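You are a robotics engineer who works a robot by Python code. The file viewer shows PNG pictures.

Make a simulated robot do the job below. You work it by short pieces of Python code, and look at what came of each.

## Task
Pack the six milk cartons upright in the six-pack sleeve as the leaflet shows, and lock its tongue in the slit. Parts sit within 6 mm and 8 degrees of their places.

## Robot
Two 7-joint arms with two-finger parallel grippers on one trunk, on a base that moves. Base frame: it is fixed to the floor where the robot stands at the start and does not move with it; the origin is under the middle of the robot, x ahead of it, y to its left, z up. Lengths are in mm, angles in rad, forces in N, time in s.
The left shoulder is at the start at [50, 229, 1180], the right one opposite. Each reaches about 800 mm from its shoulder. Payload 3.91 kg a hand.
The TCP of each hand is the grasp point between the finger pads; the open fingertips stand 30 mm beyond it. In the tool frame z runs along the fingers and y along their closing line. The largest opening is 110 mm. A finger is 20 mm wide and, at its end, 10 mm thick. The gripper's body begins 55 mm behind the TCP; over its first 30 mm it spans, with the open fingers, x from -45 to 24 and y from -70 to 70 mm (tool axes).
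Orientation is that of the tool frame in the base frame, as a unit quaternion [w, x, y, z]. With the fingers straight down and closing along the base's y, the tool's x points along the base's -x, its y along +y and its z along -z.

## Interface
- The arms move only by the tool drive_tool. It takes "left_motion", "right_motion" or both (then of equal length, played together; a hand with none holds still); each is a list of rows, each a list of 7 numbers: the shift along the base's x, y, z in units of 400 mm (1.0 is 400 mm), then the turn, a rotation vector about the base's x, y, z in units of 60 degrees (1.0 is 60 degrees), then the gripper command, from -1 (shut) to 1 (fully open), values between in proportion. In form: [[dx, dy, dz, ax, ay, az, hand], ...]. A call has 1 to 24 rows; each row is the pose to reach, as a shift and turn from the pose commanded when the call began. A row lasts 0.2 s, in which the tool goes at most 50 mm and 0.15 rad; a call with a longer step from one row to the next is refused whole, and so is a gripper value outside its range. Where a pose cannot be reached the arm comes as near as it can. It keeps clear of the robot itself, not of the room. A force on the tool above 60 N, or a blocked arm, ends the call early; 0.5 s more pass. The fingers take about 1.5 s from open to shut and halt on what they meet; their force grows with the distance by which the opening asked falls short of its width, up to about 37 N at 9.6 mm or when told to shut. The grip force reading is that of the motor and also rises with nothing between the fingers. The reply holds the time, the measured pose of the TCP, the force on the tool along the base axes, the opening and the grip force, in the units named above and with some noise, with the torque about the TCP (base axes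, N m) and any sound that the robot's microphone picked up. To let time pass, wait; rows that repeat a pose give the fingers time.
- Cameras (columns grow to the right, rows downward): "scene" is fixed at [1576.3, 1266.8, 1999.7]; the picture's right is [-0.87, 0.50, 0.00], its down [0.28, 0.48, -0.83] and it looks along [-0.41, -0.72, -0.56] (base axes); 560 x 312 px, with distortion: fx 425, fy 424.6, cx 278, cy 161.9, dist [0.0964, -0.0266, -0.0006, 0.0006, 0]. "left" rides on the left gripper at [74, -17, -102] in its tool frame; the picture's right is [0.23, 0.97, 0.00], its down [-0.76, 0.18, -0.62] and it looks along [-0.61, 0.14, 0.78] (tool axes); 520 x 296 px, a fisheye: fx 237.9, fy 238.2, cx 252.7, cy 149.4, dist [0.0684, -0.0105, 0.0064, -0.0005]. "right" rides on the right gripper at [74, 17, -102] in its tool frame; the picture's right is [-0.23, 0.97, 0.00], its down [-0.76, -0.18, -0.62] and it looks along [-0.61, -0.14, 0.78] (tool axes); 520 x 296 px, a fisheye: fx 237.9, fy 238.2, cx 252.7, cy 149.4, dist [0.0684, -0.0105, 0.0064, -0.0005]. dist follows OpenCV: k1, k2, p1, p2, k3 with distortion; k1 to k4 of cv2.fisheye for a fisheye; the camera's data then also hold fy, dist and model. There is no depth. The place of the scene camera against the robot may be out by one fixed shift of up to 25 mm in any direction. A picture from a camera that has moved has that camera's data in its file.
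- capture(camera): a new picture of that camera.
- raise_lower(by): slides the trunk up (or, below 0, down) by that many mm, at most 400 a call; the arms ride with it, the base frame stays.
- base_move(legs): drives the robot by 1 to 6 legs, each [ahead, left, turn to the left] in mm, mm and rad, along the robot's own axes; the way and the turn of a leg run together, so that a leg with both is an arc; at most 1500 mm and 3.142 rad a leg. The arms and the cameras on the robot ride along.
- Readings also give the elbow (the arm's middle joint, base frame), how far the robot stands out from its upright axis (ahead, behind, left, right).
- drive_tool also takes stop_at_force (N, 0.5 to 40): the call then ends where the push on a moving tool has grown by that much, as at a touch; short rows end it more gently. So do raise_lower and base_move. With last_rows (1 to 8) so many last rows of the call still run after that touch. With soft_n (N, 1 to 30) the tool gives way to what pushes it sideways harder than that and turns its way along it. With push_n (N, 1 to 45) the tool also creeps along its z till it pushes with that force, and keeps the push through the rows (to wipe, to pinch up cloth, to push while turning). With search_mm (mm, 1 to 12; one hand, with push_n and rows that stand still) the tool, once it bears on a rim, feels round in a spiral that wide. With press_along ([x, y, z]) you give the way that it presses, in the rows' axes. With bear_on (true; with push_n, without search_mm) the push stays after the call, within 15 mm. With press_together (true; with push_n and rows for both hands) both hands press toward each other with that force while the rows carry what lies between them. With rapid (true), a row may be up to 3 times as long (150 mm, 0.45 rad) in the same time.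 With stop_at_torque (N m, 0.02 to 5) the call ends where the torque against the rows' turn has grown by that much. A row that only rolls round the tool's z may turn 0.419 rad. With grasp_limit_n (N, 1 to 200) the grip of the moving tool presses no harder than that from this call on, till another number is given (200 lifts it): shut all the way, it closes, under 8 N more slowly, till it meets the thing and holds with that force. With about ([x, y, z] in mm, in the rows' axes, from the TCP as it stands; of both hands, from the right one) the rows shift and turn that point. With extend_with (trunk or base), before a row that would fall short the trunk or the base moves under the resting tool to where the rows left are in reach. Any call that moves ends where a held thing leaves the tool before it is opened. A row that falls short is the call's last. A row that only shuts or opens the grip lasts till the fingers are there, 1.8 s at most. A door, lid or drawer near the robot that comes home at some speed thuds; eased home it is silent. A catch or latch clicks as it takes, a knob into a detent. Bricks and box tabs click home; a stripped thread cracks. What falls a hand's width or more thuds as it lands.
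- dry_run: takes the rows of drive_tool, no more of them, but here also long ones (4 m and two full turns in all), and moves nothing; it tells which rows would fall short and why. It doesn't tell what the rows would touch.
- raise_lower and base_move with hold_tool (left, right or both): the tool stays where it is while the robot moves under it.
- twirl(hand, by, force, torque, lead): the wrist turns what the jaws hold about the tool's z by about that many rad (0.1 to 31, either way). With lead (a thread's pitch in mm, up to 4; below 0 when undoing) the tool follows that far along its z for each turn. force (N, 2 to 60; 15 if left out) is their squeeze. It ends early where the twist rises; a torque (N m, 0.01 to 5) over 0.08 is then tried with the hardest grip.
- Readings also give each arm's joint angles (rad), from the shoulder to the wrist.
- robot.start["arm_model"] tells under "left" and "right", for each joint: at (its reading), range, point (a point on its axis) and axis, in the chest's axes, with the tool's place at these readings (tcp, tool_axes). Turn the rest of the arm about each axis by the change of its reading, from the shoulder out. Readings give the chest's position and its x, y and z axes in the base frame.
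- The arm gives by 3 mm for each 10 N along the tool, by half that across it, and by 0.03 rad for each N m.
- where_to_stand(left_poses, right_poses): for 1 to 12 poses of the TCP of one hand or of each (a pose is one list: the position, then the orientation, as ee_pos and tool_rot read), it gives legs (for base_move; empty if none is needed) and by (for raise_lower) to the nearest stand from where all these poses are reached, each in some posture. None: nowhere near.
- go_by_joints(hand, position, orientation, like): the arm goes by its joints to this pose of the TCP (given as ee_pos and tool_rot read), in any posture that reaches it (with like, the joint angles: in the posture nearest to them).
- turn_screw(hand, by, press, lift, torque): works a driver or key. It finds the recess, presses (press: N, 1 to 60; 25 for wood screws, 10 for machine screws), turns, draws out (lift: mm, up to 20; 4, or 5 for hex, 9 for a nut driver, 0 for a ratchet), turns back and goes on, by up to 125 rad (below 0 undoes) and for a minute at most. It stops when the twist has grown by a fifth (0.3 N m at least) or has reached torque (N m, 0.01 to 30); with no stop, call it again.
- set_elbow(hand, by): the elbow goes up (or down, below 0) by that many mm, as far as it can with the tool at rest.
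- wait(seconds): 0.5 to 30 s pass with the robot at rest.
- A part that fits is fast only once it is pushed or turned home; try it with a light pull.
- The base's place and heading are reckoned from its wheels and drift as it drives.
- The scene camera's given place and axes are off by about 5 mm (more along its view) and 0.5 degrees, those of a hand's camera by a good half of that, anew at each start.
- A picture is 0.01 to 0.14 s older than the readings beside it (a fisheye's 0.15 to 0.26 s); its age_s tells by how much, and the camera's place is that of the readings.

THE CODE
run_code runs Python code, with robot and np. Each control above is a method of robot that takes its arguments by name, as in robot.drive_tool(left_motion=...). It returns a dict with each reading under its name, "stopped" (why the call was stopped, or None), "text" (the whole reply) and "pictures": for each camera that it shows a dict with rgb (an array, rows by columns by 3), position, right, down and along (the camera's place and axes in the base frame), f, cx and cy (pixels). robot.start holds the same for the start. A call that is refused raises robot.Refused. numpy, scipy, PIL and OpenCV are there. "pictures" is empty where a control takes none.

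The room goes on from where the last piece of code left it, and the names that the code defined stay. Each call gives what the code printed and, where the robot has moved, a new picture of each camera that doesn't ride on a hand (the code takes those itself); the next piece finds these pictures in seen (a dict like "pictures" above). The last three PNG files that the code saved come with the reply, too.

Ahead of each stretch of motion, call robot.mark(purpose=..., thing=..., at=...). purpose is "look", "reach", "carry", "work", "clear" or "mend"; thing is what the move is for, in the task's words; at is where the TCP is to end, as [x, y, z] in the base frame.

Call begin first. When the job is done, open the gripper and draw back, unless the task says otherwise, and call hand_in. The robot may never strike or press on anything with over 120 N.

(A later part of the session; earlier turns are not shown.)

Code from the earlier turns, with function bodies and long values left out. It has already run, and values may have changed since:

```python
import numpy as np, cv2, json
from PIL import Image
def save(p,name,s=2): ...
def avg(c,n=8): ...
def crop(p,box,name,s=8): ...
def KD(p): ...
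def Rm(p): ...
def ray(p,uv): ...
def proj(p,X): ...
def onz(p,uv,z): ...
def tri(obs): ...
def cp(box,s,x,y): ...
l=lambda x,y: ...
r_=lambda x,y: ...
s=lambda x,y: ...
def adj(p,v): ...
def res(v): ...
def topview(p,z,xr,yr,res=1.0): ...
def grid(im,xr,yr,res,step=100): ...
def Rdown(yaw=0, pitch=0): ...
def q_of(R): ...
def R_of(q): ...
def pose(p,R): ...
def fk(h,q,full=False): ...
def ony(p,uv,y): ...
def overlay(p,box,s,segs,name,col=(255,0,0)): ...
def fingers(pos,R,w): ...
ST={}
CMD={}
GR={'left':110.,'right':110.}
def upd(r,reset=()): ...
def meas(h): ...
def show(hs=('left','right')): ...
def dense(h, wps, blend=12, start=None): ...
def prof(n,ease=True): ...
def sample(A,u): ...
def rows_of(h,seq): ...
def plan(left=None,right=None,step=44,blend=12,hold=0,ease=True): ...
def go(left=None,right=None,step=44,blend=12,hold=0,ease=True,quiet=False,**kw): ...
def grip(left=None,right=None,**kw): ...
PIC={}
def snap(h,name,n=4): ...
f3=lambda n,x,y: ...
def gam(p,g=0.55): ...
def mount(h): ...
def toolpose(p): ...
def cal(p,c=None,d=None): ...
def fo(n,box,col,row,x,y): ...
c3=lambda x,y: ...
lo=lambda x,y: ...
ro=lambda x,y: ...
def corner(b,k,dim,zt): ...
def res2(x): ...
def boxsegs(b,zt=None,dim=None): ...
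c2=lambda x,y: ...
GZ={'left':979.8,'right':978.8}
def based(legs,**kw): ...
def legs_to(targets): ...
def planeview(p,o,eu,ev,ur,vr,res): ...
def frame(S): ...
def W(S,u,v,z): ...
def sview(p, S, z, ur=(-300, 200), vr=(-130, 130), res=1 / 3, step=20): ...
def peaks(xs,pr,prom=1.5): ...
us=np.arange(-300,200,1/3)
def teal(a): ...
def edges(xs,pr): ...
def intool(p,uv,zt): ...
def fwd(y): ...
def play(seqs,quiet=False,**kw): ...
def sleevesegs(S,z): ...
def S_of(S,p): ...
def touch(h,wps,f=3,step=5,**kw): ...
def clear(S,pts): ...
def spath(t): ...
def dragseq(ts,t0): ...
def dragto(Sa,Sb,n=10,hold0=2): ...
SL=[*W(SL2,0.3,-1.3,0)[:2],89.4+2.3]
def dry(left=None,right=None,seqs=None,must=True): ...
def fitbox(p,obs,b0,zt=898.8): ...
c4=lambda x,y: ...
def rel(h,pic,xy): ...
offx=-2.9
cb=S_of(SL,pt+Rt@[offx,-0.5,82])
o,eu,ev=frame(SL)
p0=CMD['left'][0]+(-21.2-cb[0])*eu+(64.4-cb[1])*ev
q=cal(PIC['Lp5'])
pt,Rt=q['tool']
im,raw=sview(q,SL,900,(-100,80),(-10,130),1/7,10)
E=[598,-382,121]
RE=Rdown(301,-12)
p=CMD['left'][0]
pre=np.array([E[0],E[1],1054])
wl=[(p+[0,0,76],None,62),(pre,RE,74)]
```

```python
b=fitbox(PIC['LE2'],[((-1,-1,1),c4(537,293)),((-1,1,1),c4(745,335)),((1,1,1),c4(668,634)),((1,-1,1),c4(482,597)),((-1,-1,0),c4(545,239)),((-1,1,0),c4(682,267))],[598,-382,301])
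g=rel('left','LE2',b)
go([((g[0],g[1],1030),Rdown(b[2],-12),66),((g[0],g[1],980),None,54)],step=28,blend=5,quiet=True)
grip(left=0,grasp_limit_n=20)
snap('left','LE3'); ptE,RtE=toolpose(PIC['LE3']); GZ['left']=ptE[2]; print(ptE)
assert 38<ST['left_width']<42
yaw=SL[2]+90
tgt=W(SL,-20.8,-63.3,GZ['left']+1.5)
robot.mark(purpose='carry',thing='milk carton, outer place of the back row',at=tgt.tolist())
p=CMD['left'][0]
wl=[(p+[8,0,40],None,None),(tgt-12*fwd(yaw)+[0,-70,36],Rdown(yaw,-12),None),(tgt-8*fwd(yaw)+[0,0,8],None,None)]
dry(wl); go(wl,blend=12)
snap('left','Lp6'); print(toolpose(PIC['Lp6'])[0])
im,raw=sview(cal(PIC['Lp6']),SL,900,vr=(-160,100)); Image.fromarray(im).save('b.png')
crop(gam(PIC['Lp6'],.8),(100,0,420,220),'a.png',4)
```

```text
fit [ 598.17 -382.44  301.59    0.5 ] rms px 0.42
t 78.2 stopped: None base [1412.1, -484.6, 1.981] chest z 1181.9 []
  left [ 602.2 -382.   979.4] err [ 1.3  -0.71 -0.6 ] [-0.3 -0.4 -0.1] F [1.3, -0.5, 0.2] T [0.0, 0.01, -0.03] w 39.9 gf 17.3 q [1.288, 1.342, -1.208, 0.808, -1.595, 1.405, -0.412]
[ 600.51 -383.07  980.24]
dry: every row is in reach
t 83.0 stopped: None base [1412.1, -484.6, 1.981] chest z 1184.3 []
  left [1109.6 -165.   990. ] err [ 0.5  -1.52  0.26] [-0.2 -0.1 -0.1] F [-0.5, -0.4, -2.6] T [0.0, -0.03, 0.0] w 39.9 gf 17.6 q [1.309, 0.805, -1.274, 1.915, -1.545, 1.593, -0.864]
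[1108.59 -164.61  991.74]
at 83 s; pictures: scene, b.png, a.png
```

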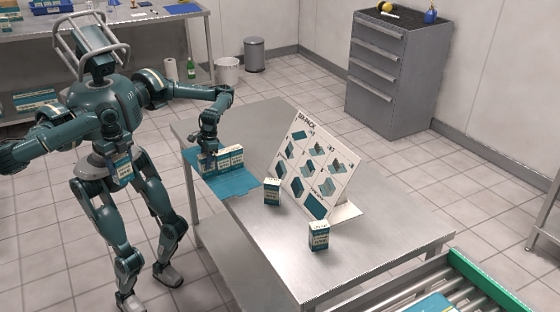

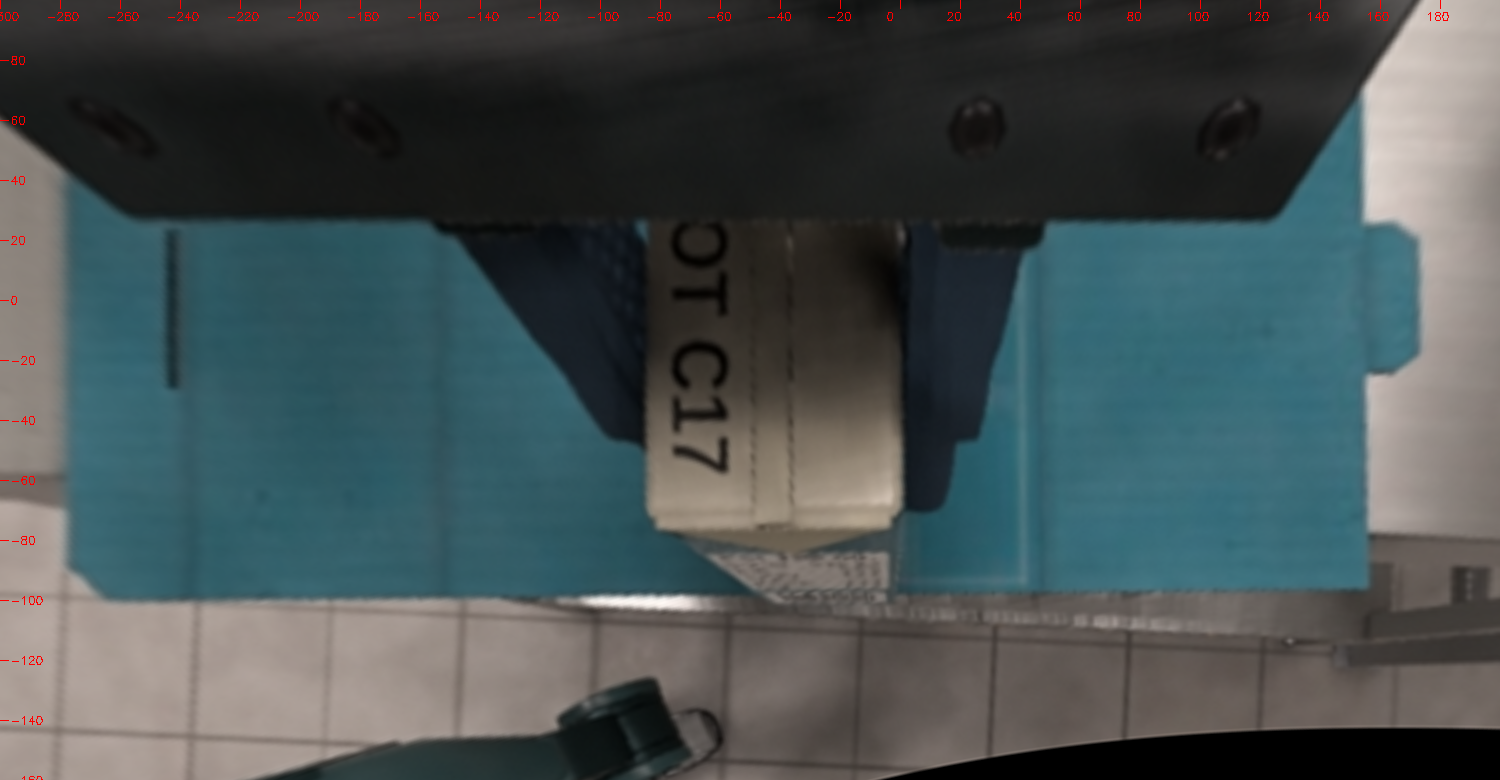

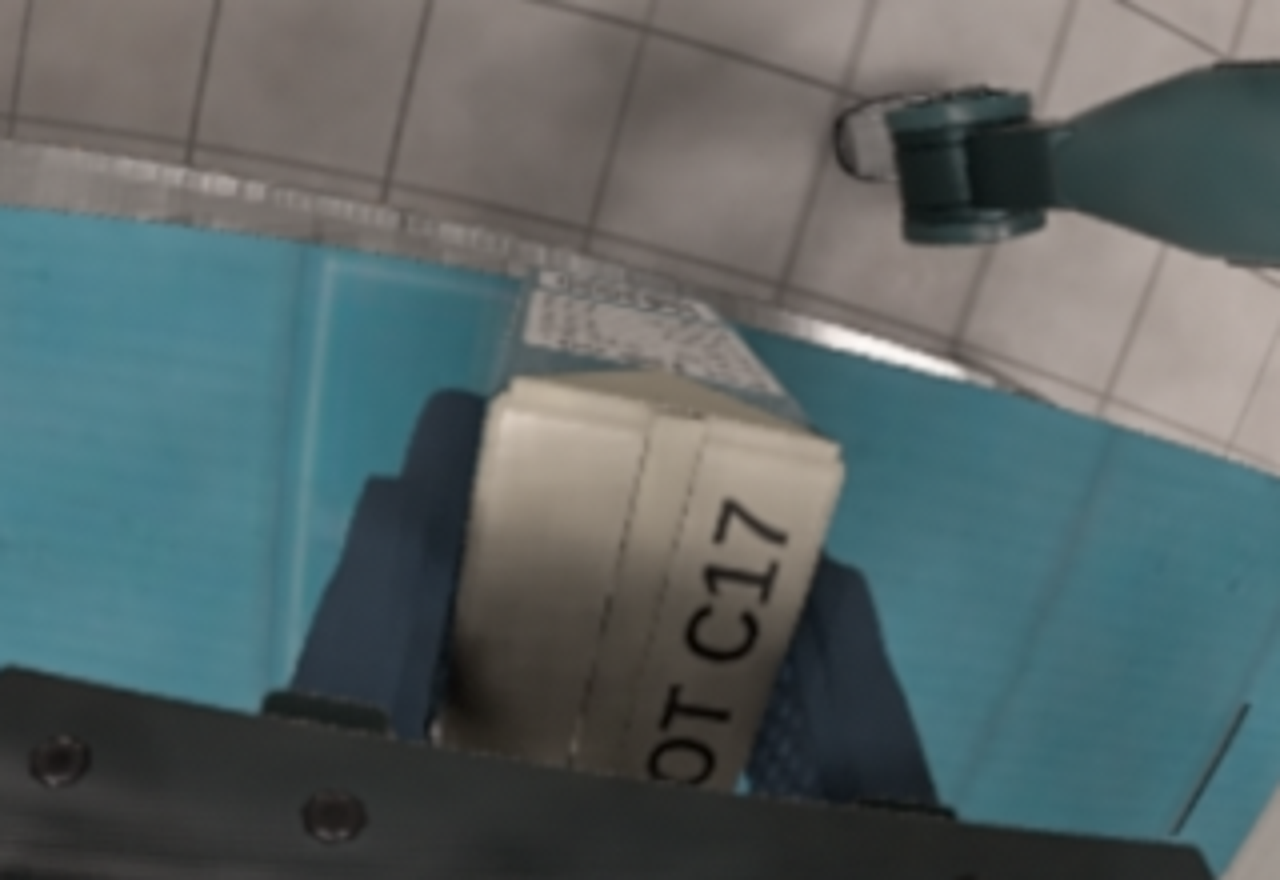

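```python
q=cal(PIC['Lp6']); pt,Rt=q['tool']; hov=pt[2]-ptE[2]
T=[S_of(SL,X) for X in onz(q,[c4(510,378),c4(838,444),c4(487,404),c4(846,466)],898.8+104.5+hov)]; print(np.array(T))
B=[S_of(SL,X) for X in onz(q,[c4(533,268),c4(708,300)],898.8+hov)]; print(np.array(B))
m=(us>60)&(us<140); vs2=100-np.arange(0,260,1/3); print(edges(vs2,teal(raw[:,m]).mean(1))); m=(us>-140)&(us<-60); print(edges(vs2,teal(raw[:,m]).mean(1)))
m=(vs2>-90)&(vs2<-75); print(peaks(us,raw[m].astype(float).mean(0)[:,1]))
```

```text
[[  -3.44 -102.8  1014.8 ]
 [ -39.   -103.23 1014.8 ]
 [  -1.62  -99.64 1014.8 ]
 [ -40.65 -101.05 1014.8 ]]
[[  -3.04 -101.78  910.3 ]
 [ -40.12 -103.04  910.3 ]]
[27.0, -96.3]
[1.0, -98.7]
('dark', [-291.0, -274.3, -236.0, -152.0, -83.3, -74.0, -46.7, -39.3, -28.7, -19.0, -13.3, -8.7, -2.3, 3.3, 47.0, 61.7, 109.3, 139.7, 158.3, 186.3], 'light', [-281.7, -271.3, -191.3, -143.7, -80.0, -53.7, -43.3, -36.3, -25.3, -16.7, -10.3, -6.0, -0.0, 41.0, 54.3, 96.0, 113.3, 152.7, 169.7])
at 83 s; pictures: none, as the robot has not moved
```

```python
p0=CMD['left'][0]+3.0*eu+6.8*ev
touch('left',[(p0+[0,0,-3],None,None),(p0+[0,0,-15],None,None)],f=2.5,step=3)
snap('left','Lp7'); q=cal(PIC['Lp7']); print(q['tool'][0])
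im,raw=sview(q,SL,900,(-100,80),(-120,0),1/7,10); Image.fromarray(im).save('b.png')
```

```text
>> ["stopped in row 6 (left hand): the force on the tool changed by as much as was asked; the commanded pose now lies on the row's line, as far along as the tool got"]
t 84.6 stopped: stopped in row 6 (left hand): the force on the tool changed by as much as was asked; the commanded pose now lies on the row's line, as far along as the tool got base [1412.0, -484.6, 1.981] chest z 1184.3 []
  left [1102.8 -160.6  985.8] err [0. 0. 0.] [0. 0. 0.] F [0.7, -1.2, -2.7] T [-0.03, 0.03, 0.0] w 40.0 gf 17.3 q [1.302, 0.808, -1.276, 1.888, -1.552, 1.59, -0.895]
[1100.51 -161.24  986.52]
at 85 s; pictures: scene, b.png
```

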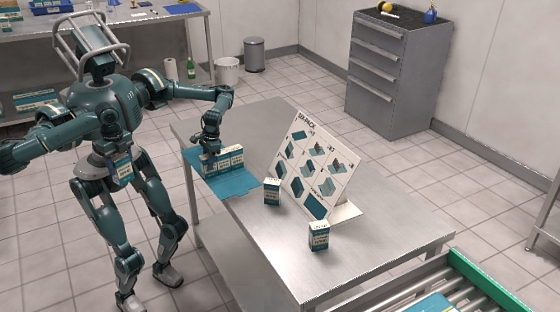

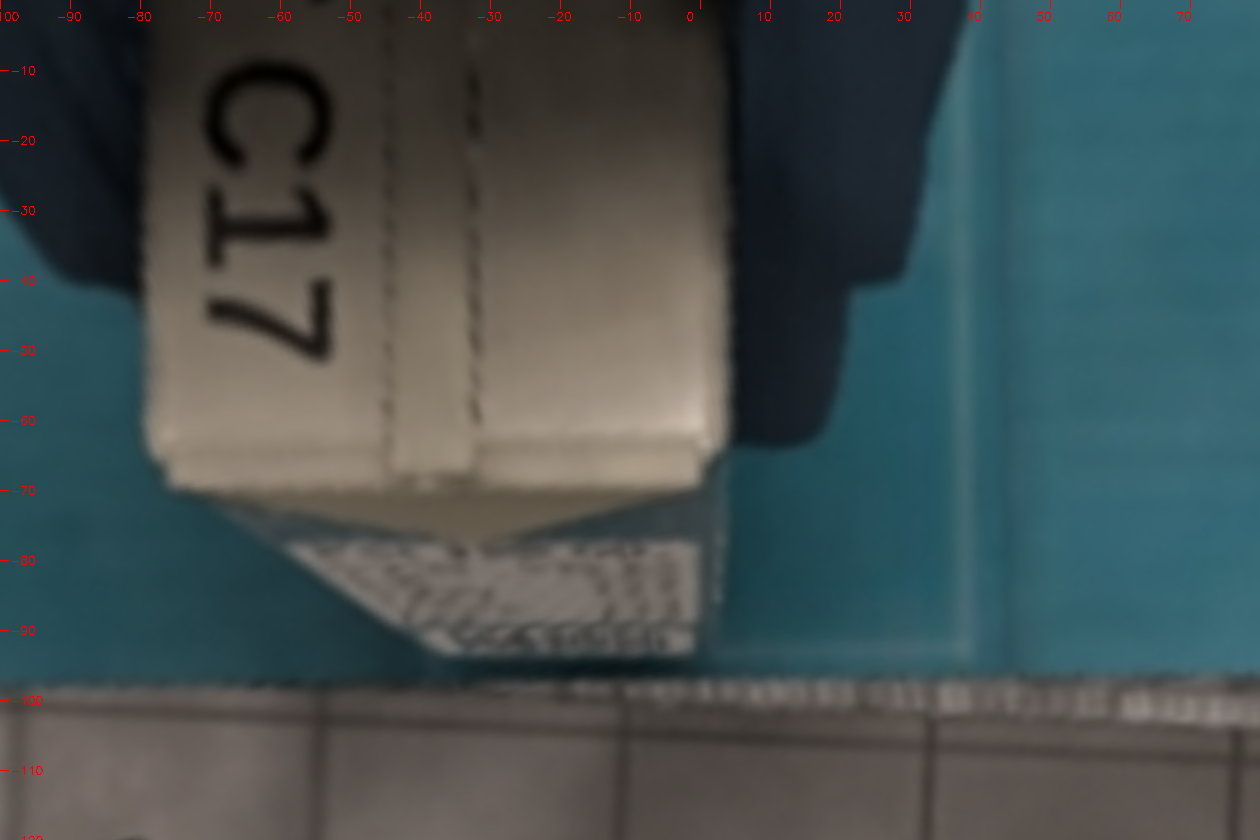

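```python
p0=CMD['left'][0]-2.8*eu-0.5*ev
touch('left',[(p0+[0,0,-1.5],None,None),(p0+[0,0,-8],None,None)],f=3,step=2)
snap('left','Lp8'); q=cal(PIC['Lp8']); print(q['tool'][0])
im,raw=sview(q,SL,900,(-100,80),(-120,0),1/7,10); Image.fromarray(im).save('b.png')
```

```text
>> ["stopped in row 7 (left hand): the force on the tool changed by as much as was asked; the commanded pose now lies on the row's line, as far along as the tool got"]
t 86.4 stopped: stopped in row 7 (left hand): the force on the tool changed by as much as was asked; the commanded pose now lies on the row's line, as far along as the tool got base [1412.1, -484.6, 1.981] chest z 1184.2 []
  left [1101.  -162.5  982.5] err [0. 0. 0.] [0. 0. 0.] F [0.4, -0.4, -1.2] T [-0.01, -0.03, 0.0] w 40.0 gf 16.7 q [1.293, 0.817, -1.279, 1.901, -1.559, 1.581, -0.894]
[1100.4  -164.44  981.77]
at 86 s; pictures: scene, b.png
```

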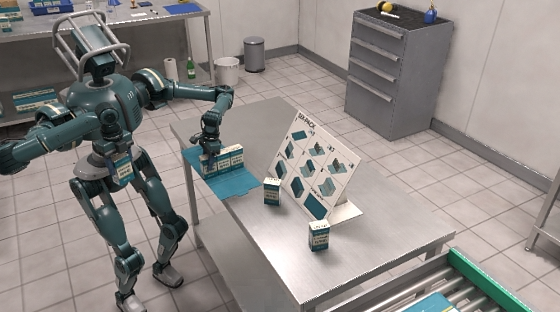

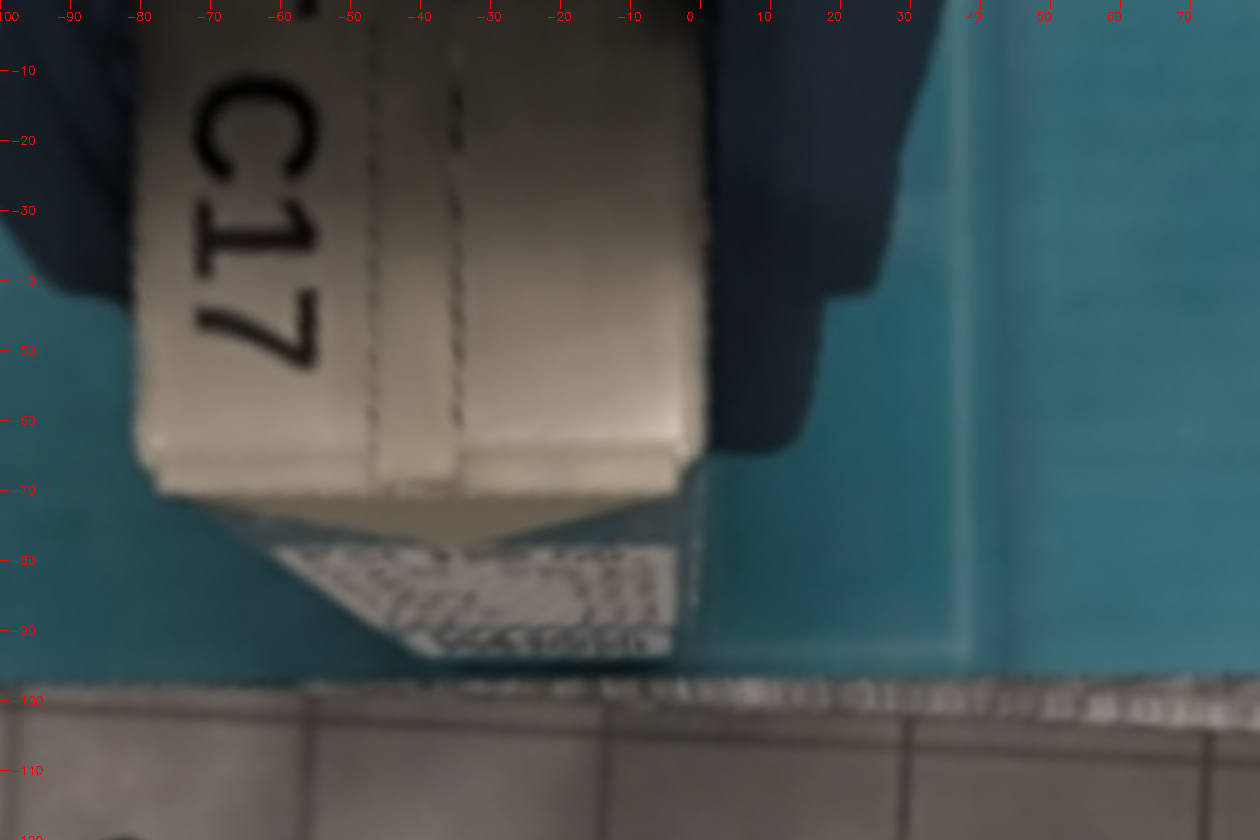

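```python
p=CMD['left'][0]
robot.mark(purpose='clear',thing='milk carton E',at=[1085,-205,1110])
grip(left=58,quiet=True)
go([(p+[0,0,75],None,64),((1075,-225,1120),Rdown(135,0),70)],blend=10,hold=1)
snap('left','Lrow')
robot.mark(purpose='carry',thing='milk carton A, to the front row',at=[1050,40,1140])
lg=legs_to([(1412,-160,181.7)]); print(lg)
based(lg)
snap('left','Lb2'); snap('right','Rb2')
crop(PIC['Lb2'],(0,0,520,296),'a.png',3); crop(PIC['Rb2'],(0,0,520,296),'b.png',3);  crop(PIC['Lrow'],(0,0,520,296),'c.png',3)
```

```text
t 89.7 stopped: None base [1412.1, -484.6, 1.981] chest z 1186.6 []
  left [1076.  -226.4 1120.4] err [ 1.  -1.4  0.4] [0.1 0.1 0.1] F [-0.5, 0.1, -0.5] T [0.03, 0.01, 0.03] w 69.3 gf 0.0 q [1.749, 0.93, -1.347, 2.063, -1.299, 1.838, -1.583]
[[np.float64(184.71933522488777), np.float64(-290.889475046655), np.float64(1.1902632508736968)]]
['robot x, y, heading: [1413.3, -167.0, -3.102]', 'stands out: [422.0, 295.0, 529.0, 520.0]', 'cut short: leg 1']
t 93.3 stopped: None base [1413.3, -167.0, -3.102] chest z 1185.1 []
  left [1046.3 -388.  1120.6] err [0. 0. 0.] [0. 0. 0.] F [0.0, -0.2, -0.1] T [0.01, 0.01, 0.0] w 69.3 gf 0.1 q [1.749, 0.93, -1.347, 2.063, -1.297, 1.84, -1.583]
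  right [1044.    10.  1141.3] err [0. 0. 0.] [0. 0. 0.] F [0.6, 0.0, -3.3] T [-0.01, -0.02, 0.01] w 62.7 gf 18.9 q [1.906, 0.897, -1.45, 2.075, -1.197, 1.794, -1.906]
at 93 s; pictures: scene, a.png, b.png, c.png
```

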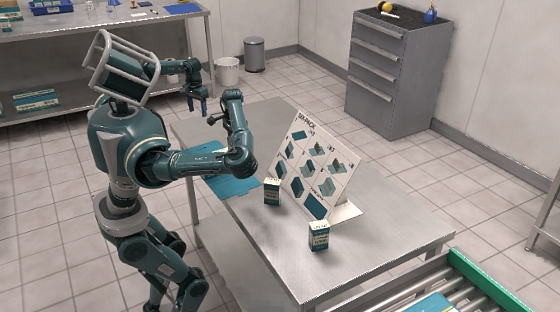

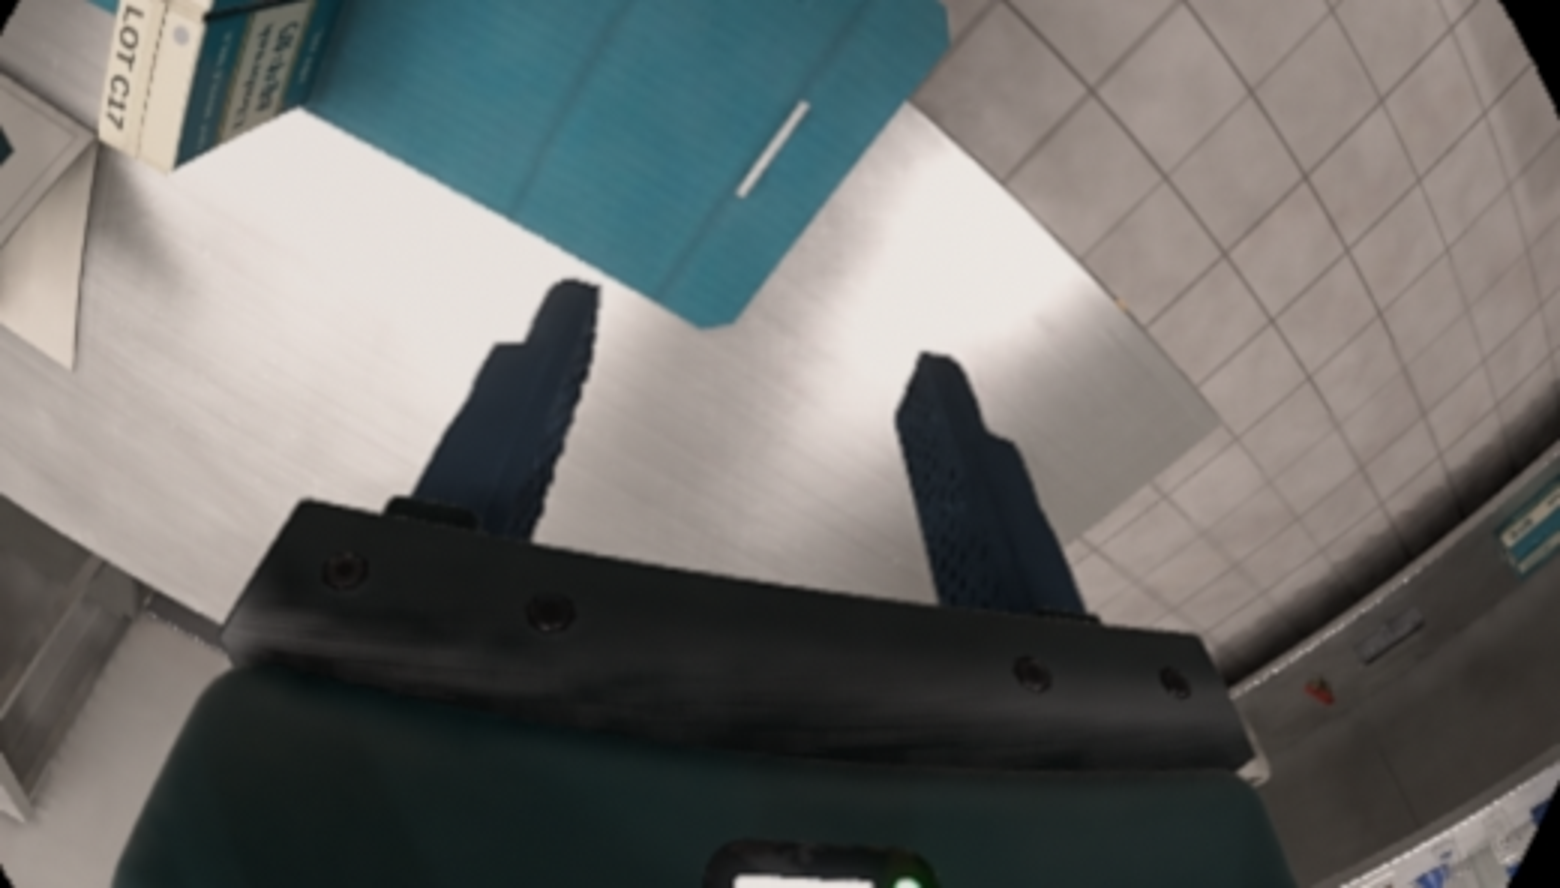

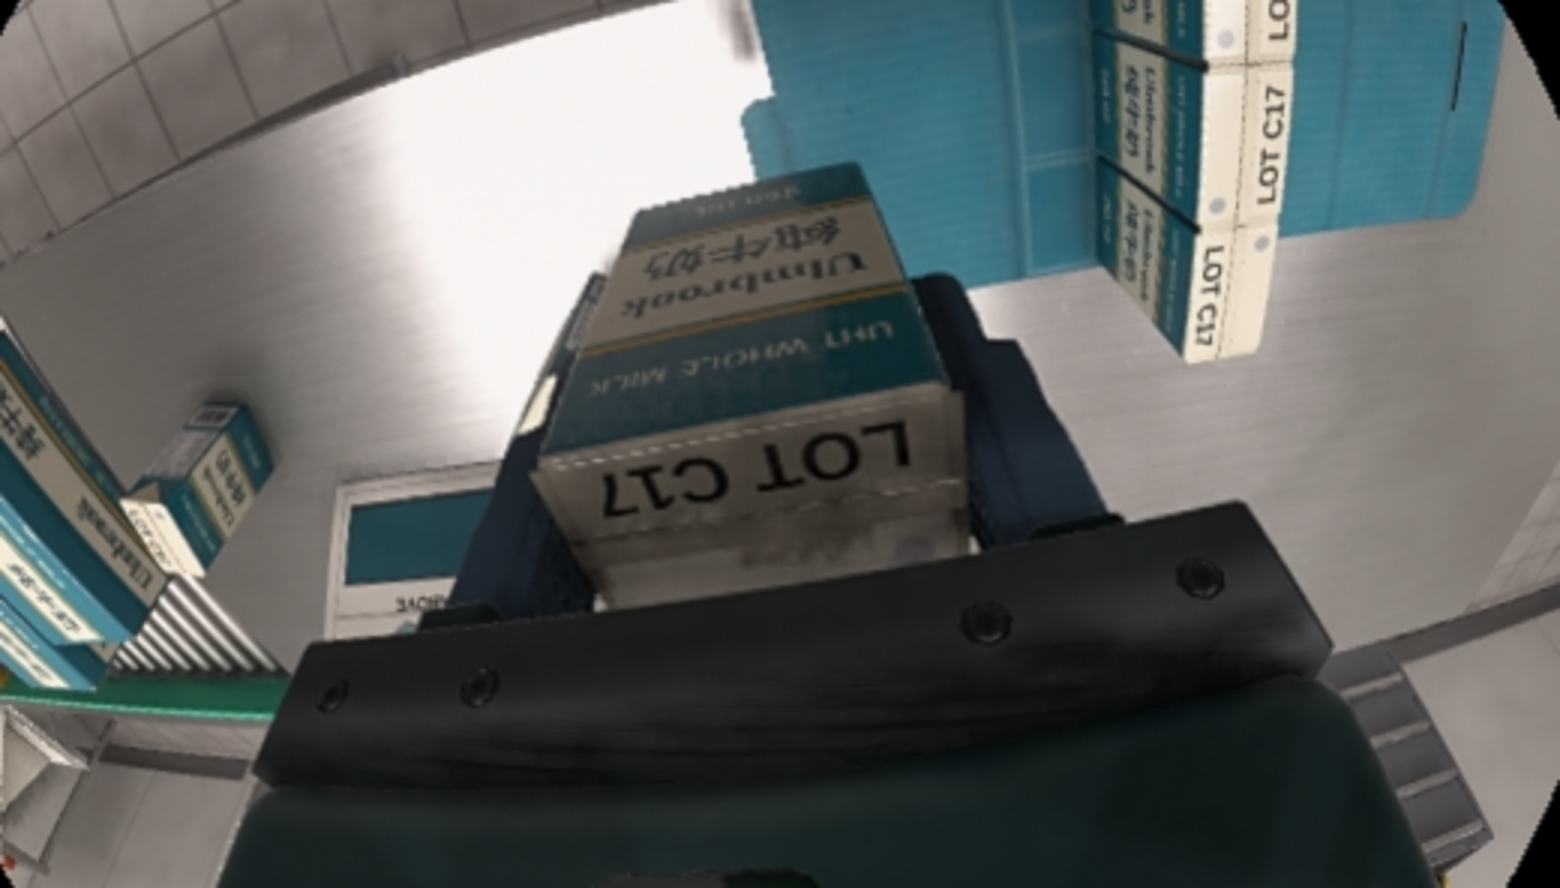

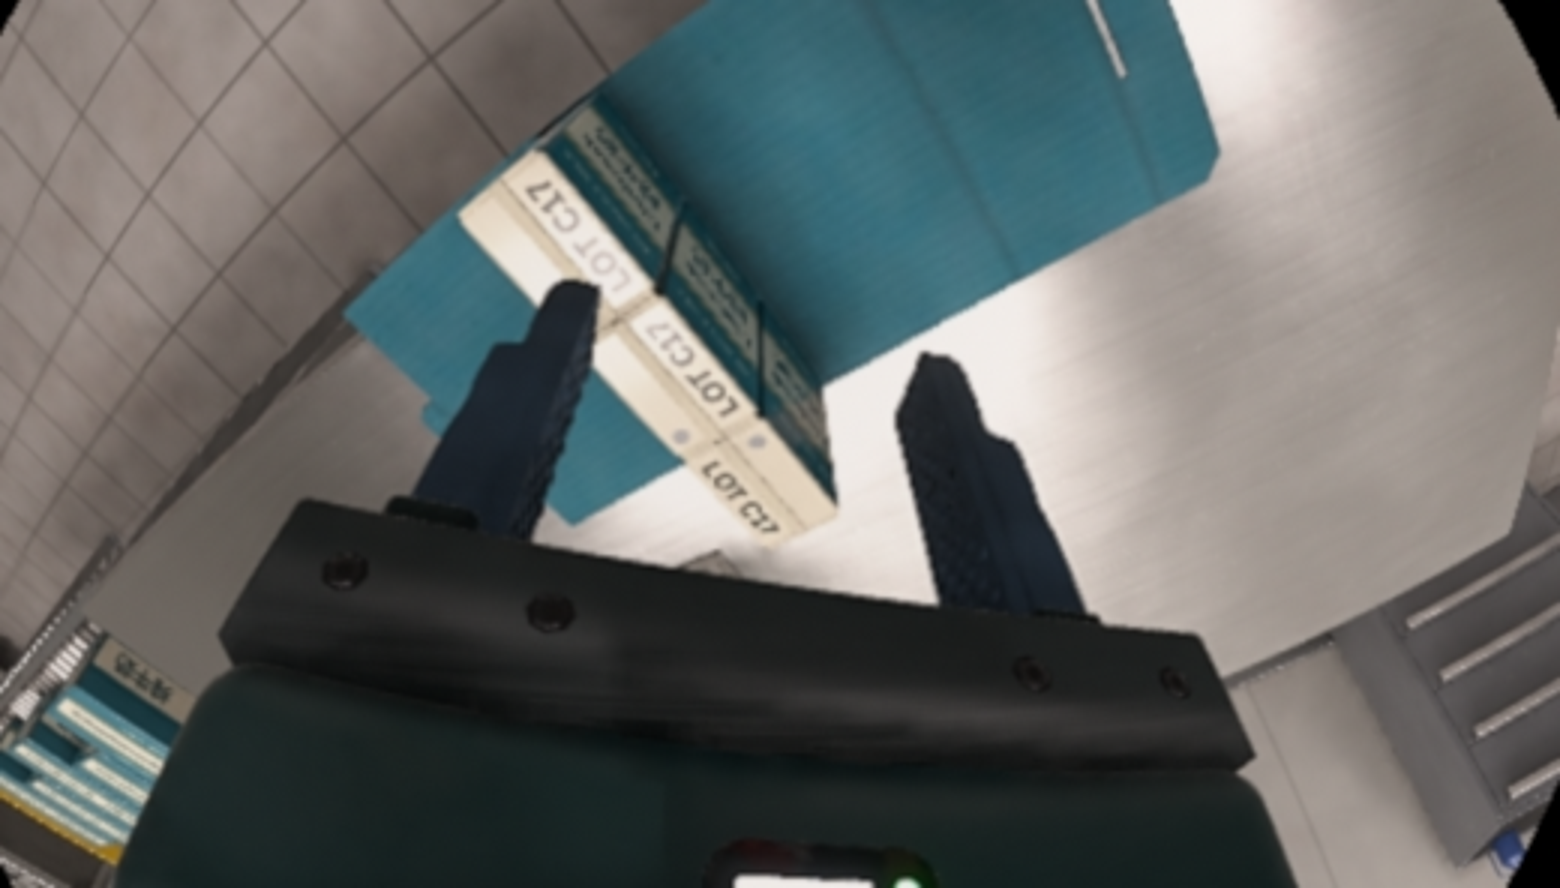

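```python
def waitS(s=0.5):
    r=robot.wait(seconds=s); upd(r); return r
waitS(.5); show(); snap('left','Lb2'); snap('right','Rb2')
for n in ('Lb2','Rb2'): print(toolpose(PIC[n])[0])
im,raw=sview(cal(PIC['Rb2']),SL,900); im2,raw2=sview(cal(PIC['Lb2']),SL,900)
Image.fromarray(im).save('a.png'); Image.fromarray(im2).save('b.png')
q=cal(PIC['Rb2'])
print('D',onz(q,[c3(200,402),c3(245,404),c3(274,466)],898.8))
```

```text
t 93.8 stopped: None base [1413.2, -166.9, -3.102] chest z 1185.1 []
  left [1046.4 -388.  1120.7] err [0.1 0.  0.1] [0. 0. 0.] F [0.1, -0.1, 0.3] T [0.02, 0.0, 0.0] w 69.3 gf 0.1 q [1.749, 0.93, -1.347, 2.063, -1.297, 1.84, -1.583]
  right [1044.    10.  1141.4] err [0.  0.  0.1] [0. 0. 0.] F [0.3, -1.0, -2.6] T [0.01, -0.04, -0.01] w 62.7 gf 19.3 q [1.906, 0.897, -1.45, 2.073, -1.197, 1.794, -1.906]
[1044.91 -388.56 1122.27]
[1043.36   10.14 1141.93]
D [[968.43 427.13 898.8 ]
 [957.47 387.06 898.8 ]
 [903.45 398.48 898.8 ]]
at 94 s; pictures: scene, a.png, b.png
```

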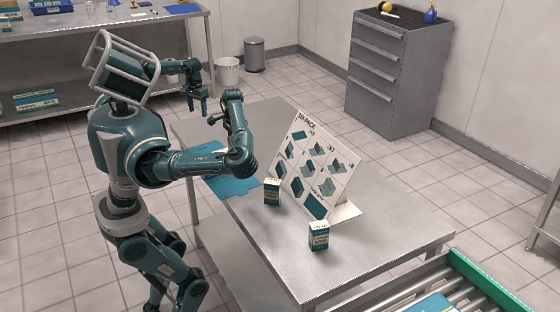

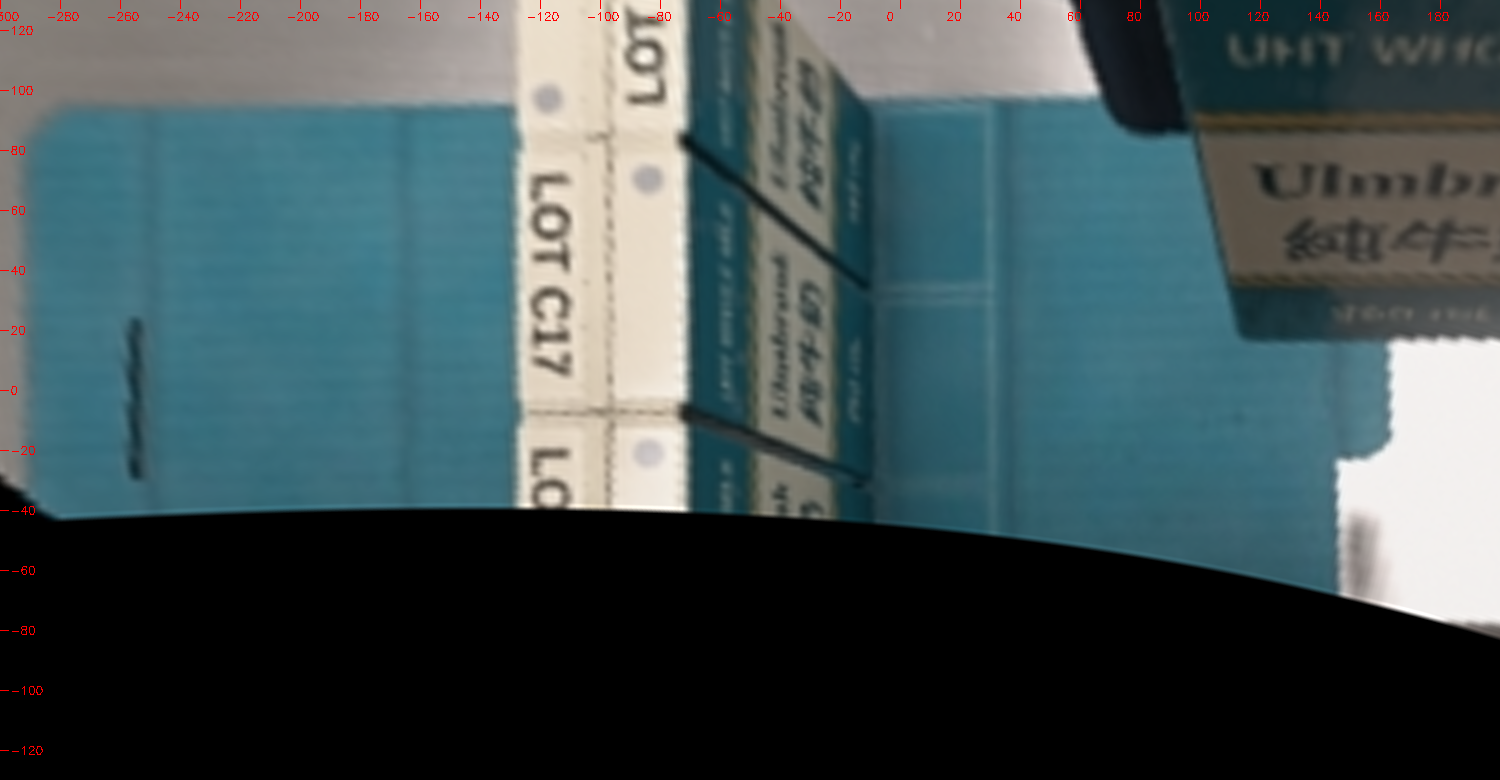

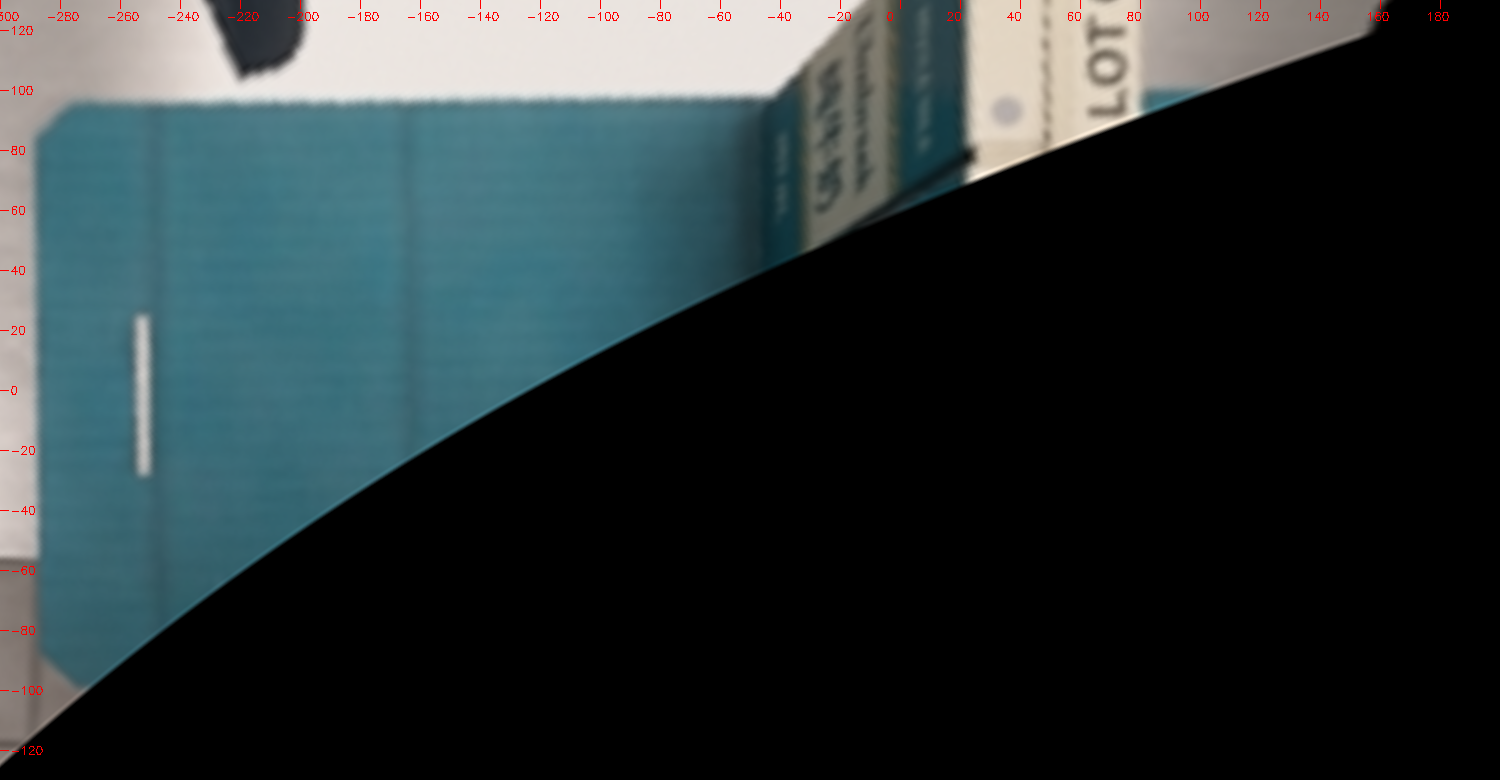

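```python
SL=[*W(SL,-7.3,0.6,0)[:2],SL[2]+0.55]; o,eu,ev=frame(SL); print(SL)
tgt=W(SL,22.3,0.2,GZ['right']+2)
robot.mark(purpose='carry',thing='milk carton, middle of the front row',at=tgt.tolist())
wr=[(tgt+30*eu+[0,0,45],Rdown(SL[2]),None),(tgt+8*eu+[0,0,8],None,None)]
dry(None,wr); go(None,wr,blend=12,hold=2)
snap('right','Rp1'); q=cal(PIC['Rp1']); pt,Rt=q['tool']; print('held',S_of(SL,pt+Rt@[1.7,0.45,81]))
im,raw=sview(q,SL,900,(-100,200),(-130,130),1/4,10); Image.fromarray(im).save('b.png')
crop(gam(PIC['Rp1'],.8),(0,0,520,220),'a.png',3)
```

```text
[np.float64(1036.831874364755), np.float64(-152.11471700183242), 92.25]
dry: every row is in reach
t 97.5 stopped: None base [1413.2, -166.8, -3.102] chest z 1185.1 []
  right [1035.3 -123.5  987. ] err [-0.14 -1.65 -1.8 ] [-0.2 -0.   0.2] F [0.1, 0.7, -2.7] T [0.0, 0.01, 0.02] w 62.7 gf 18.9 q [1.719, 0.473, -1.756, 1.988, -1.496, 1.407, -0.079]
held [ 26.72   1.61 906.63]
at 98 s; pictures: scene, b.png, a.png
```

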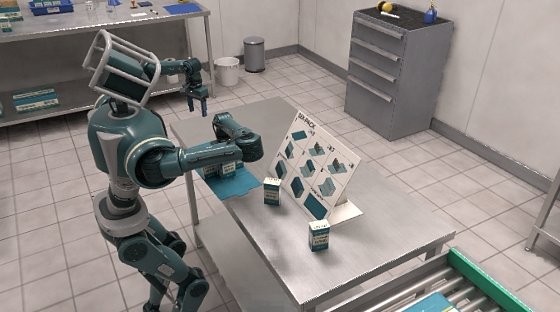

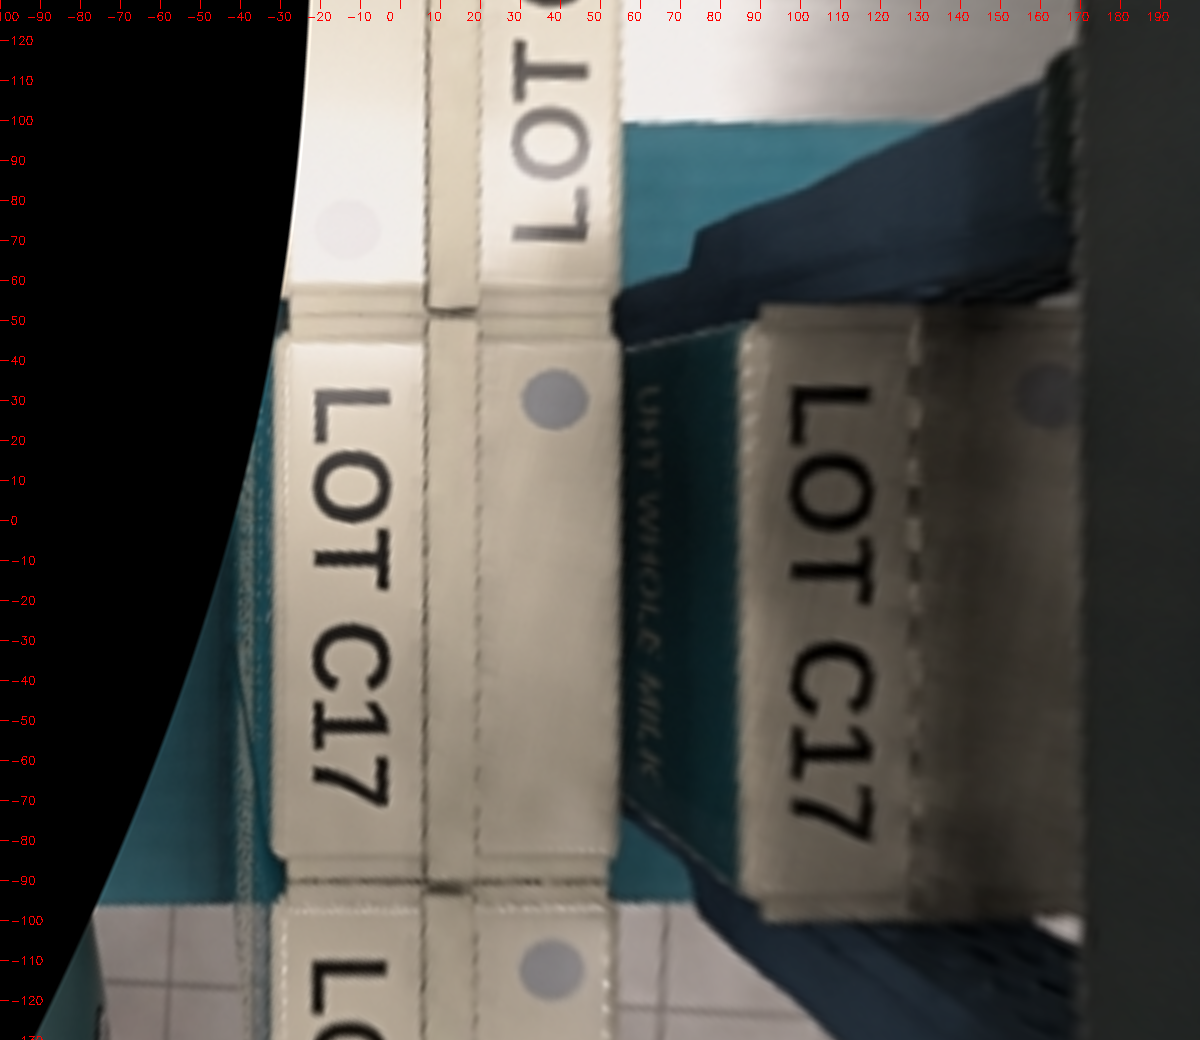

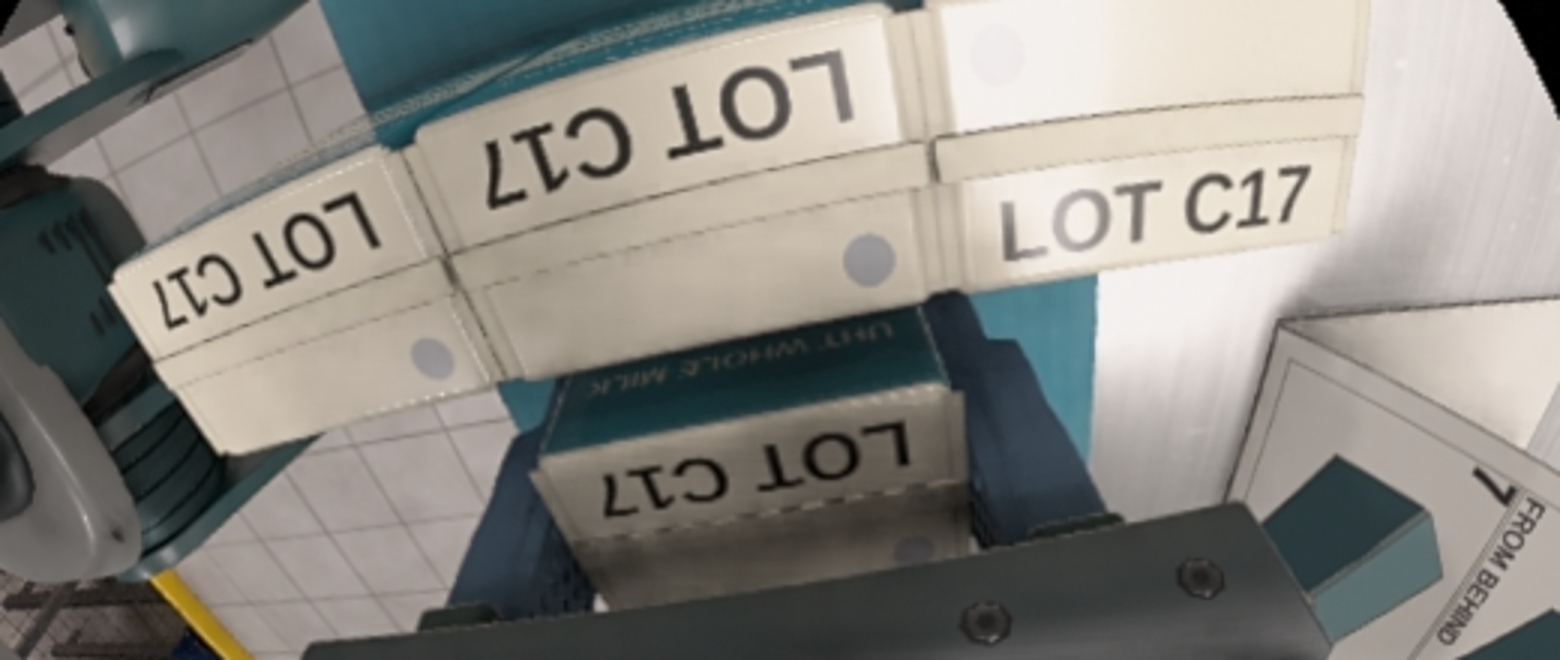

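```python
hov=pt[2]-GZ['right']-1.5
print(np.array([S_of(SL,X) for X in onz(q,[c3(522,379),c3(926,301),c3(418,125),c3(886,5),c3(447,258),c3(932,160)],1004.5)]))
print(np.array([S_of(SL,X) for X in onz(q,[c3(543,458),c3(947,384),c3(530,471),c3(962,393)],1004.5+hov)]),hov)
```

```text
[[  -2.38  -28.31 1004.5 ]
 [  -1.44   30.65 1004.5 ]
 [ -41.26  -26.85 1004.5 ]
 [ -40.07   31.05 1004.5 ]
 [ -23.27  -30.85 1004.5 ]
 [ -20.74   33.66 1004.5 ]]
[[   7.2   -27.04 1011.82]
 [   7.55   31.24 1011.82]
 [   9.07  -30.08 1011.82]
 [   9.46   33.2  1011.82]] 7.324614184995426
at 98 s; pictures: none, as the robot has not moved
```

```python
p0=CMD['right'][0]-7.0*eu-0.2*ev
touch('right',[(p0+[0,0,-3],None,None),(p0+[0,0,-14],None,None)],f=3,step=3)
snap('right','Rp2'); q=cal(PIC['Rp2']); pt,Rt=q['tool']; print('held',S_of(SL,pt+Rt@[1.7,0.45,81]))
crop(gam(PIC['Rp2'],.8),(0,0,520,220),'a.png',3)
```

```text
>> ["stopped in row 7 (right hand): the force on the tool changed by as much as was asked; the commanded pose now lies on the row's line, as far along as the tool got"]
t 99.5 stopped: stopped in row 7 (right hand): the force on the tool changed by as much as was asked; the commanded pose now lies on the row's line, as far along as the tool got base [1413.2, -166.9, -3.102] chest z 1185.1 []
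  right [1035.4 -130.1  981. ] err [0. 0. 0.] [0. 0. 0.] F [1.1, 0.4, -2.1] T [-0.01, -0.02, -0.01] w 62.7 gf 19.3 q [1.707, 0.452, -1.761, 1.976, -1.51, 1.398, -0.068]
held [ 20.74   0.98 899.83]
at 99 s; pictures: scene, a.png
```

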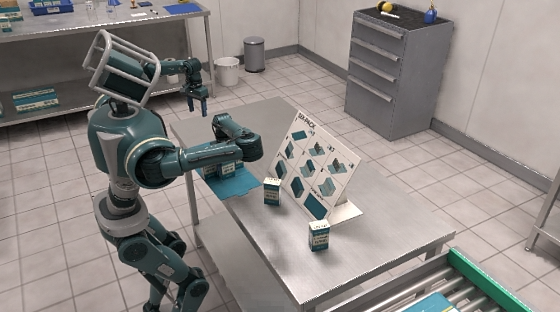

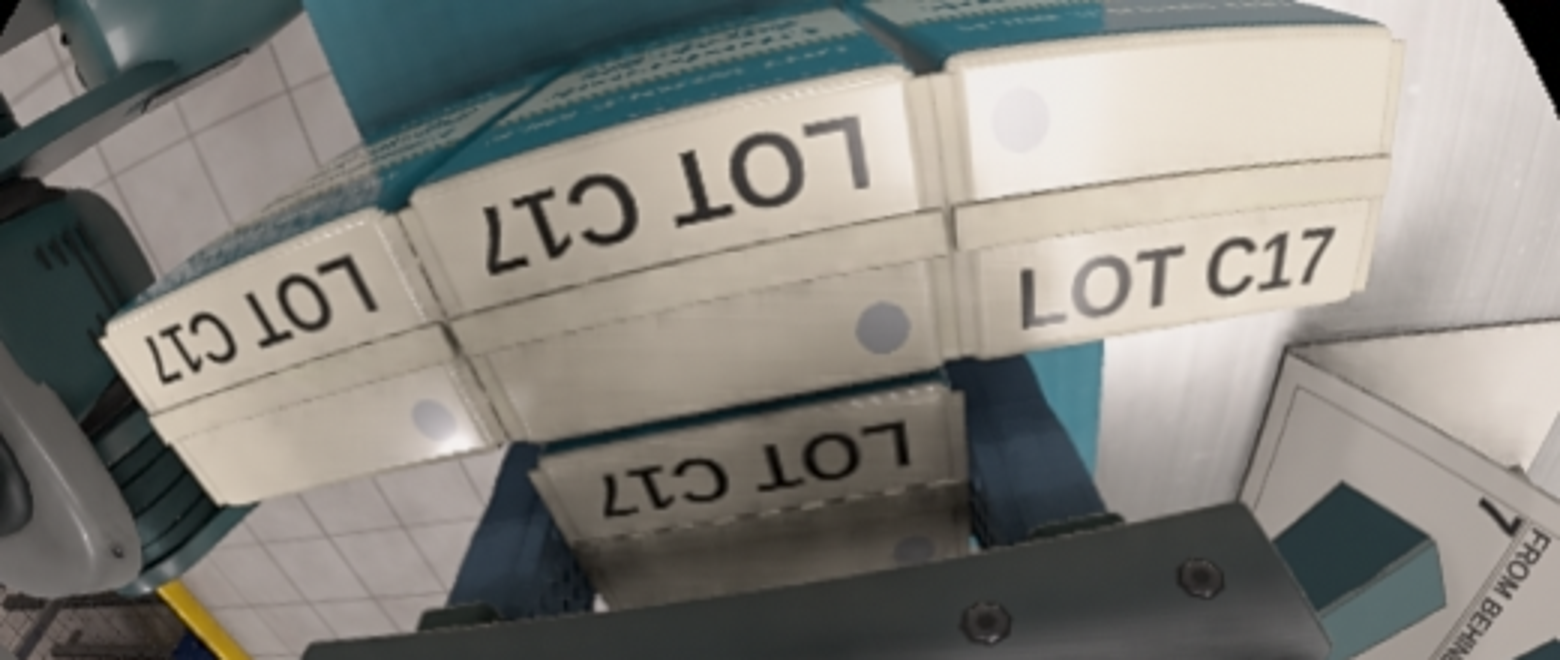

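```python
C=[947,116,136.5]
p=CMD['right'][0]
robot.mark(purpose='clear',thing='milk carton A',at=(p+[0,0,75]).tolist())
grip(right=76,quiet=True)
robot.mark(purpose='reach',thing='milk carton C',at=[C[0],C[1],1010])
wr=[(p+[0,0,78],None,78),((C[0],C[1],1058),Rdown(C[2]),70)]
dry(None,wr); go(None,wr,blend=10,hold=2)
snap('right','RC')
overlay(cal(PIC['RC']),(100,0,420,220),4,boxsegs(C,898.8),'a.png');
```

```text
dry: every row is in reach
t 102.7 stopped: None base [1413.2, -166.9, -3.102] chest z 1188.2 []
  right [ 949.9  115.4 1058.2] err [ 2.9 -0.6  0.2] [-0.1 -0.1 -0.4] F [-0.9, -0.3, 0.1] T [-0.04, 0.0, 0.04] w 70.5 gf 0.1 q [1.761, 1.049, -1.621, 1.789, -1.45, 1.662, -1.595]
at 103 s; pictures: scene, a.png
```

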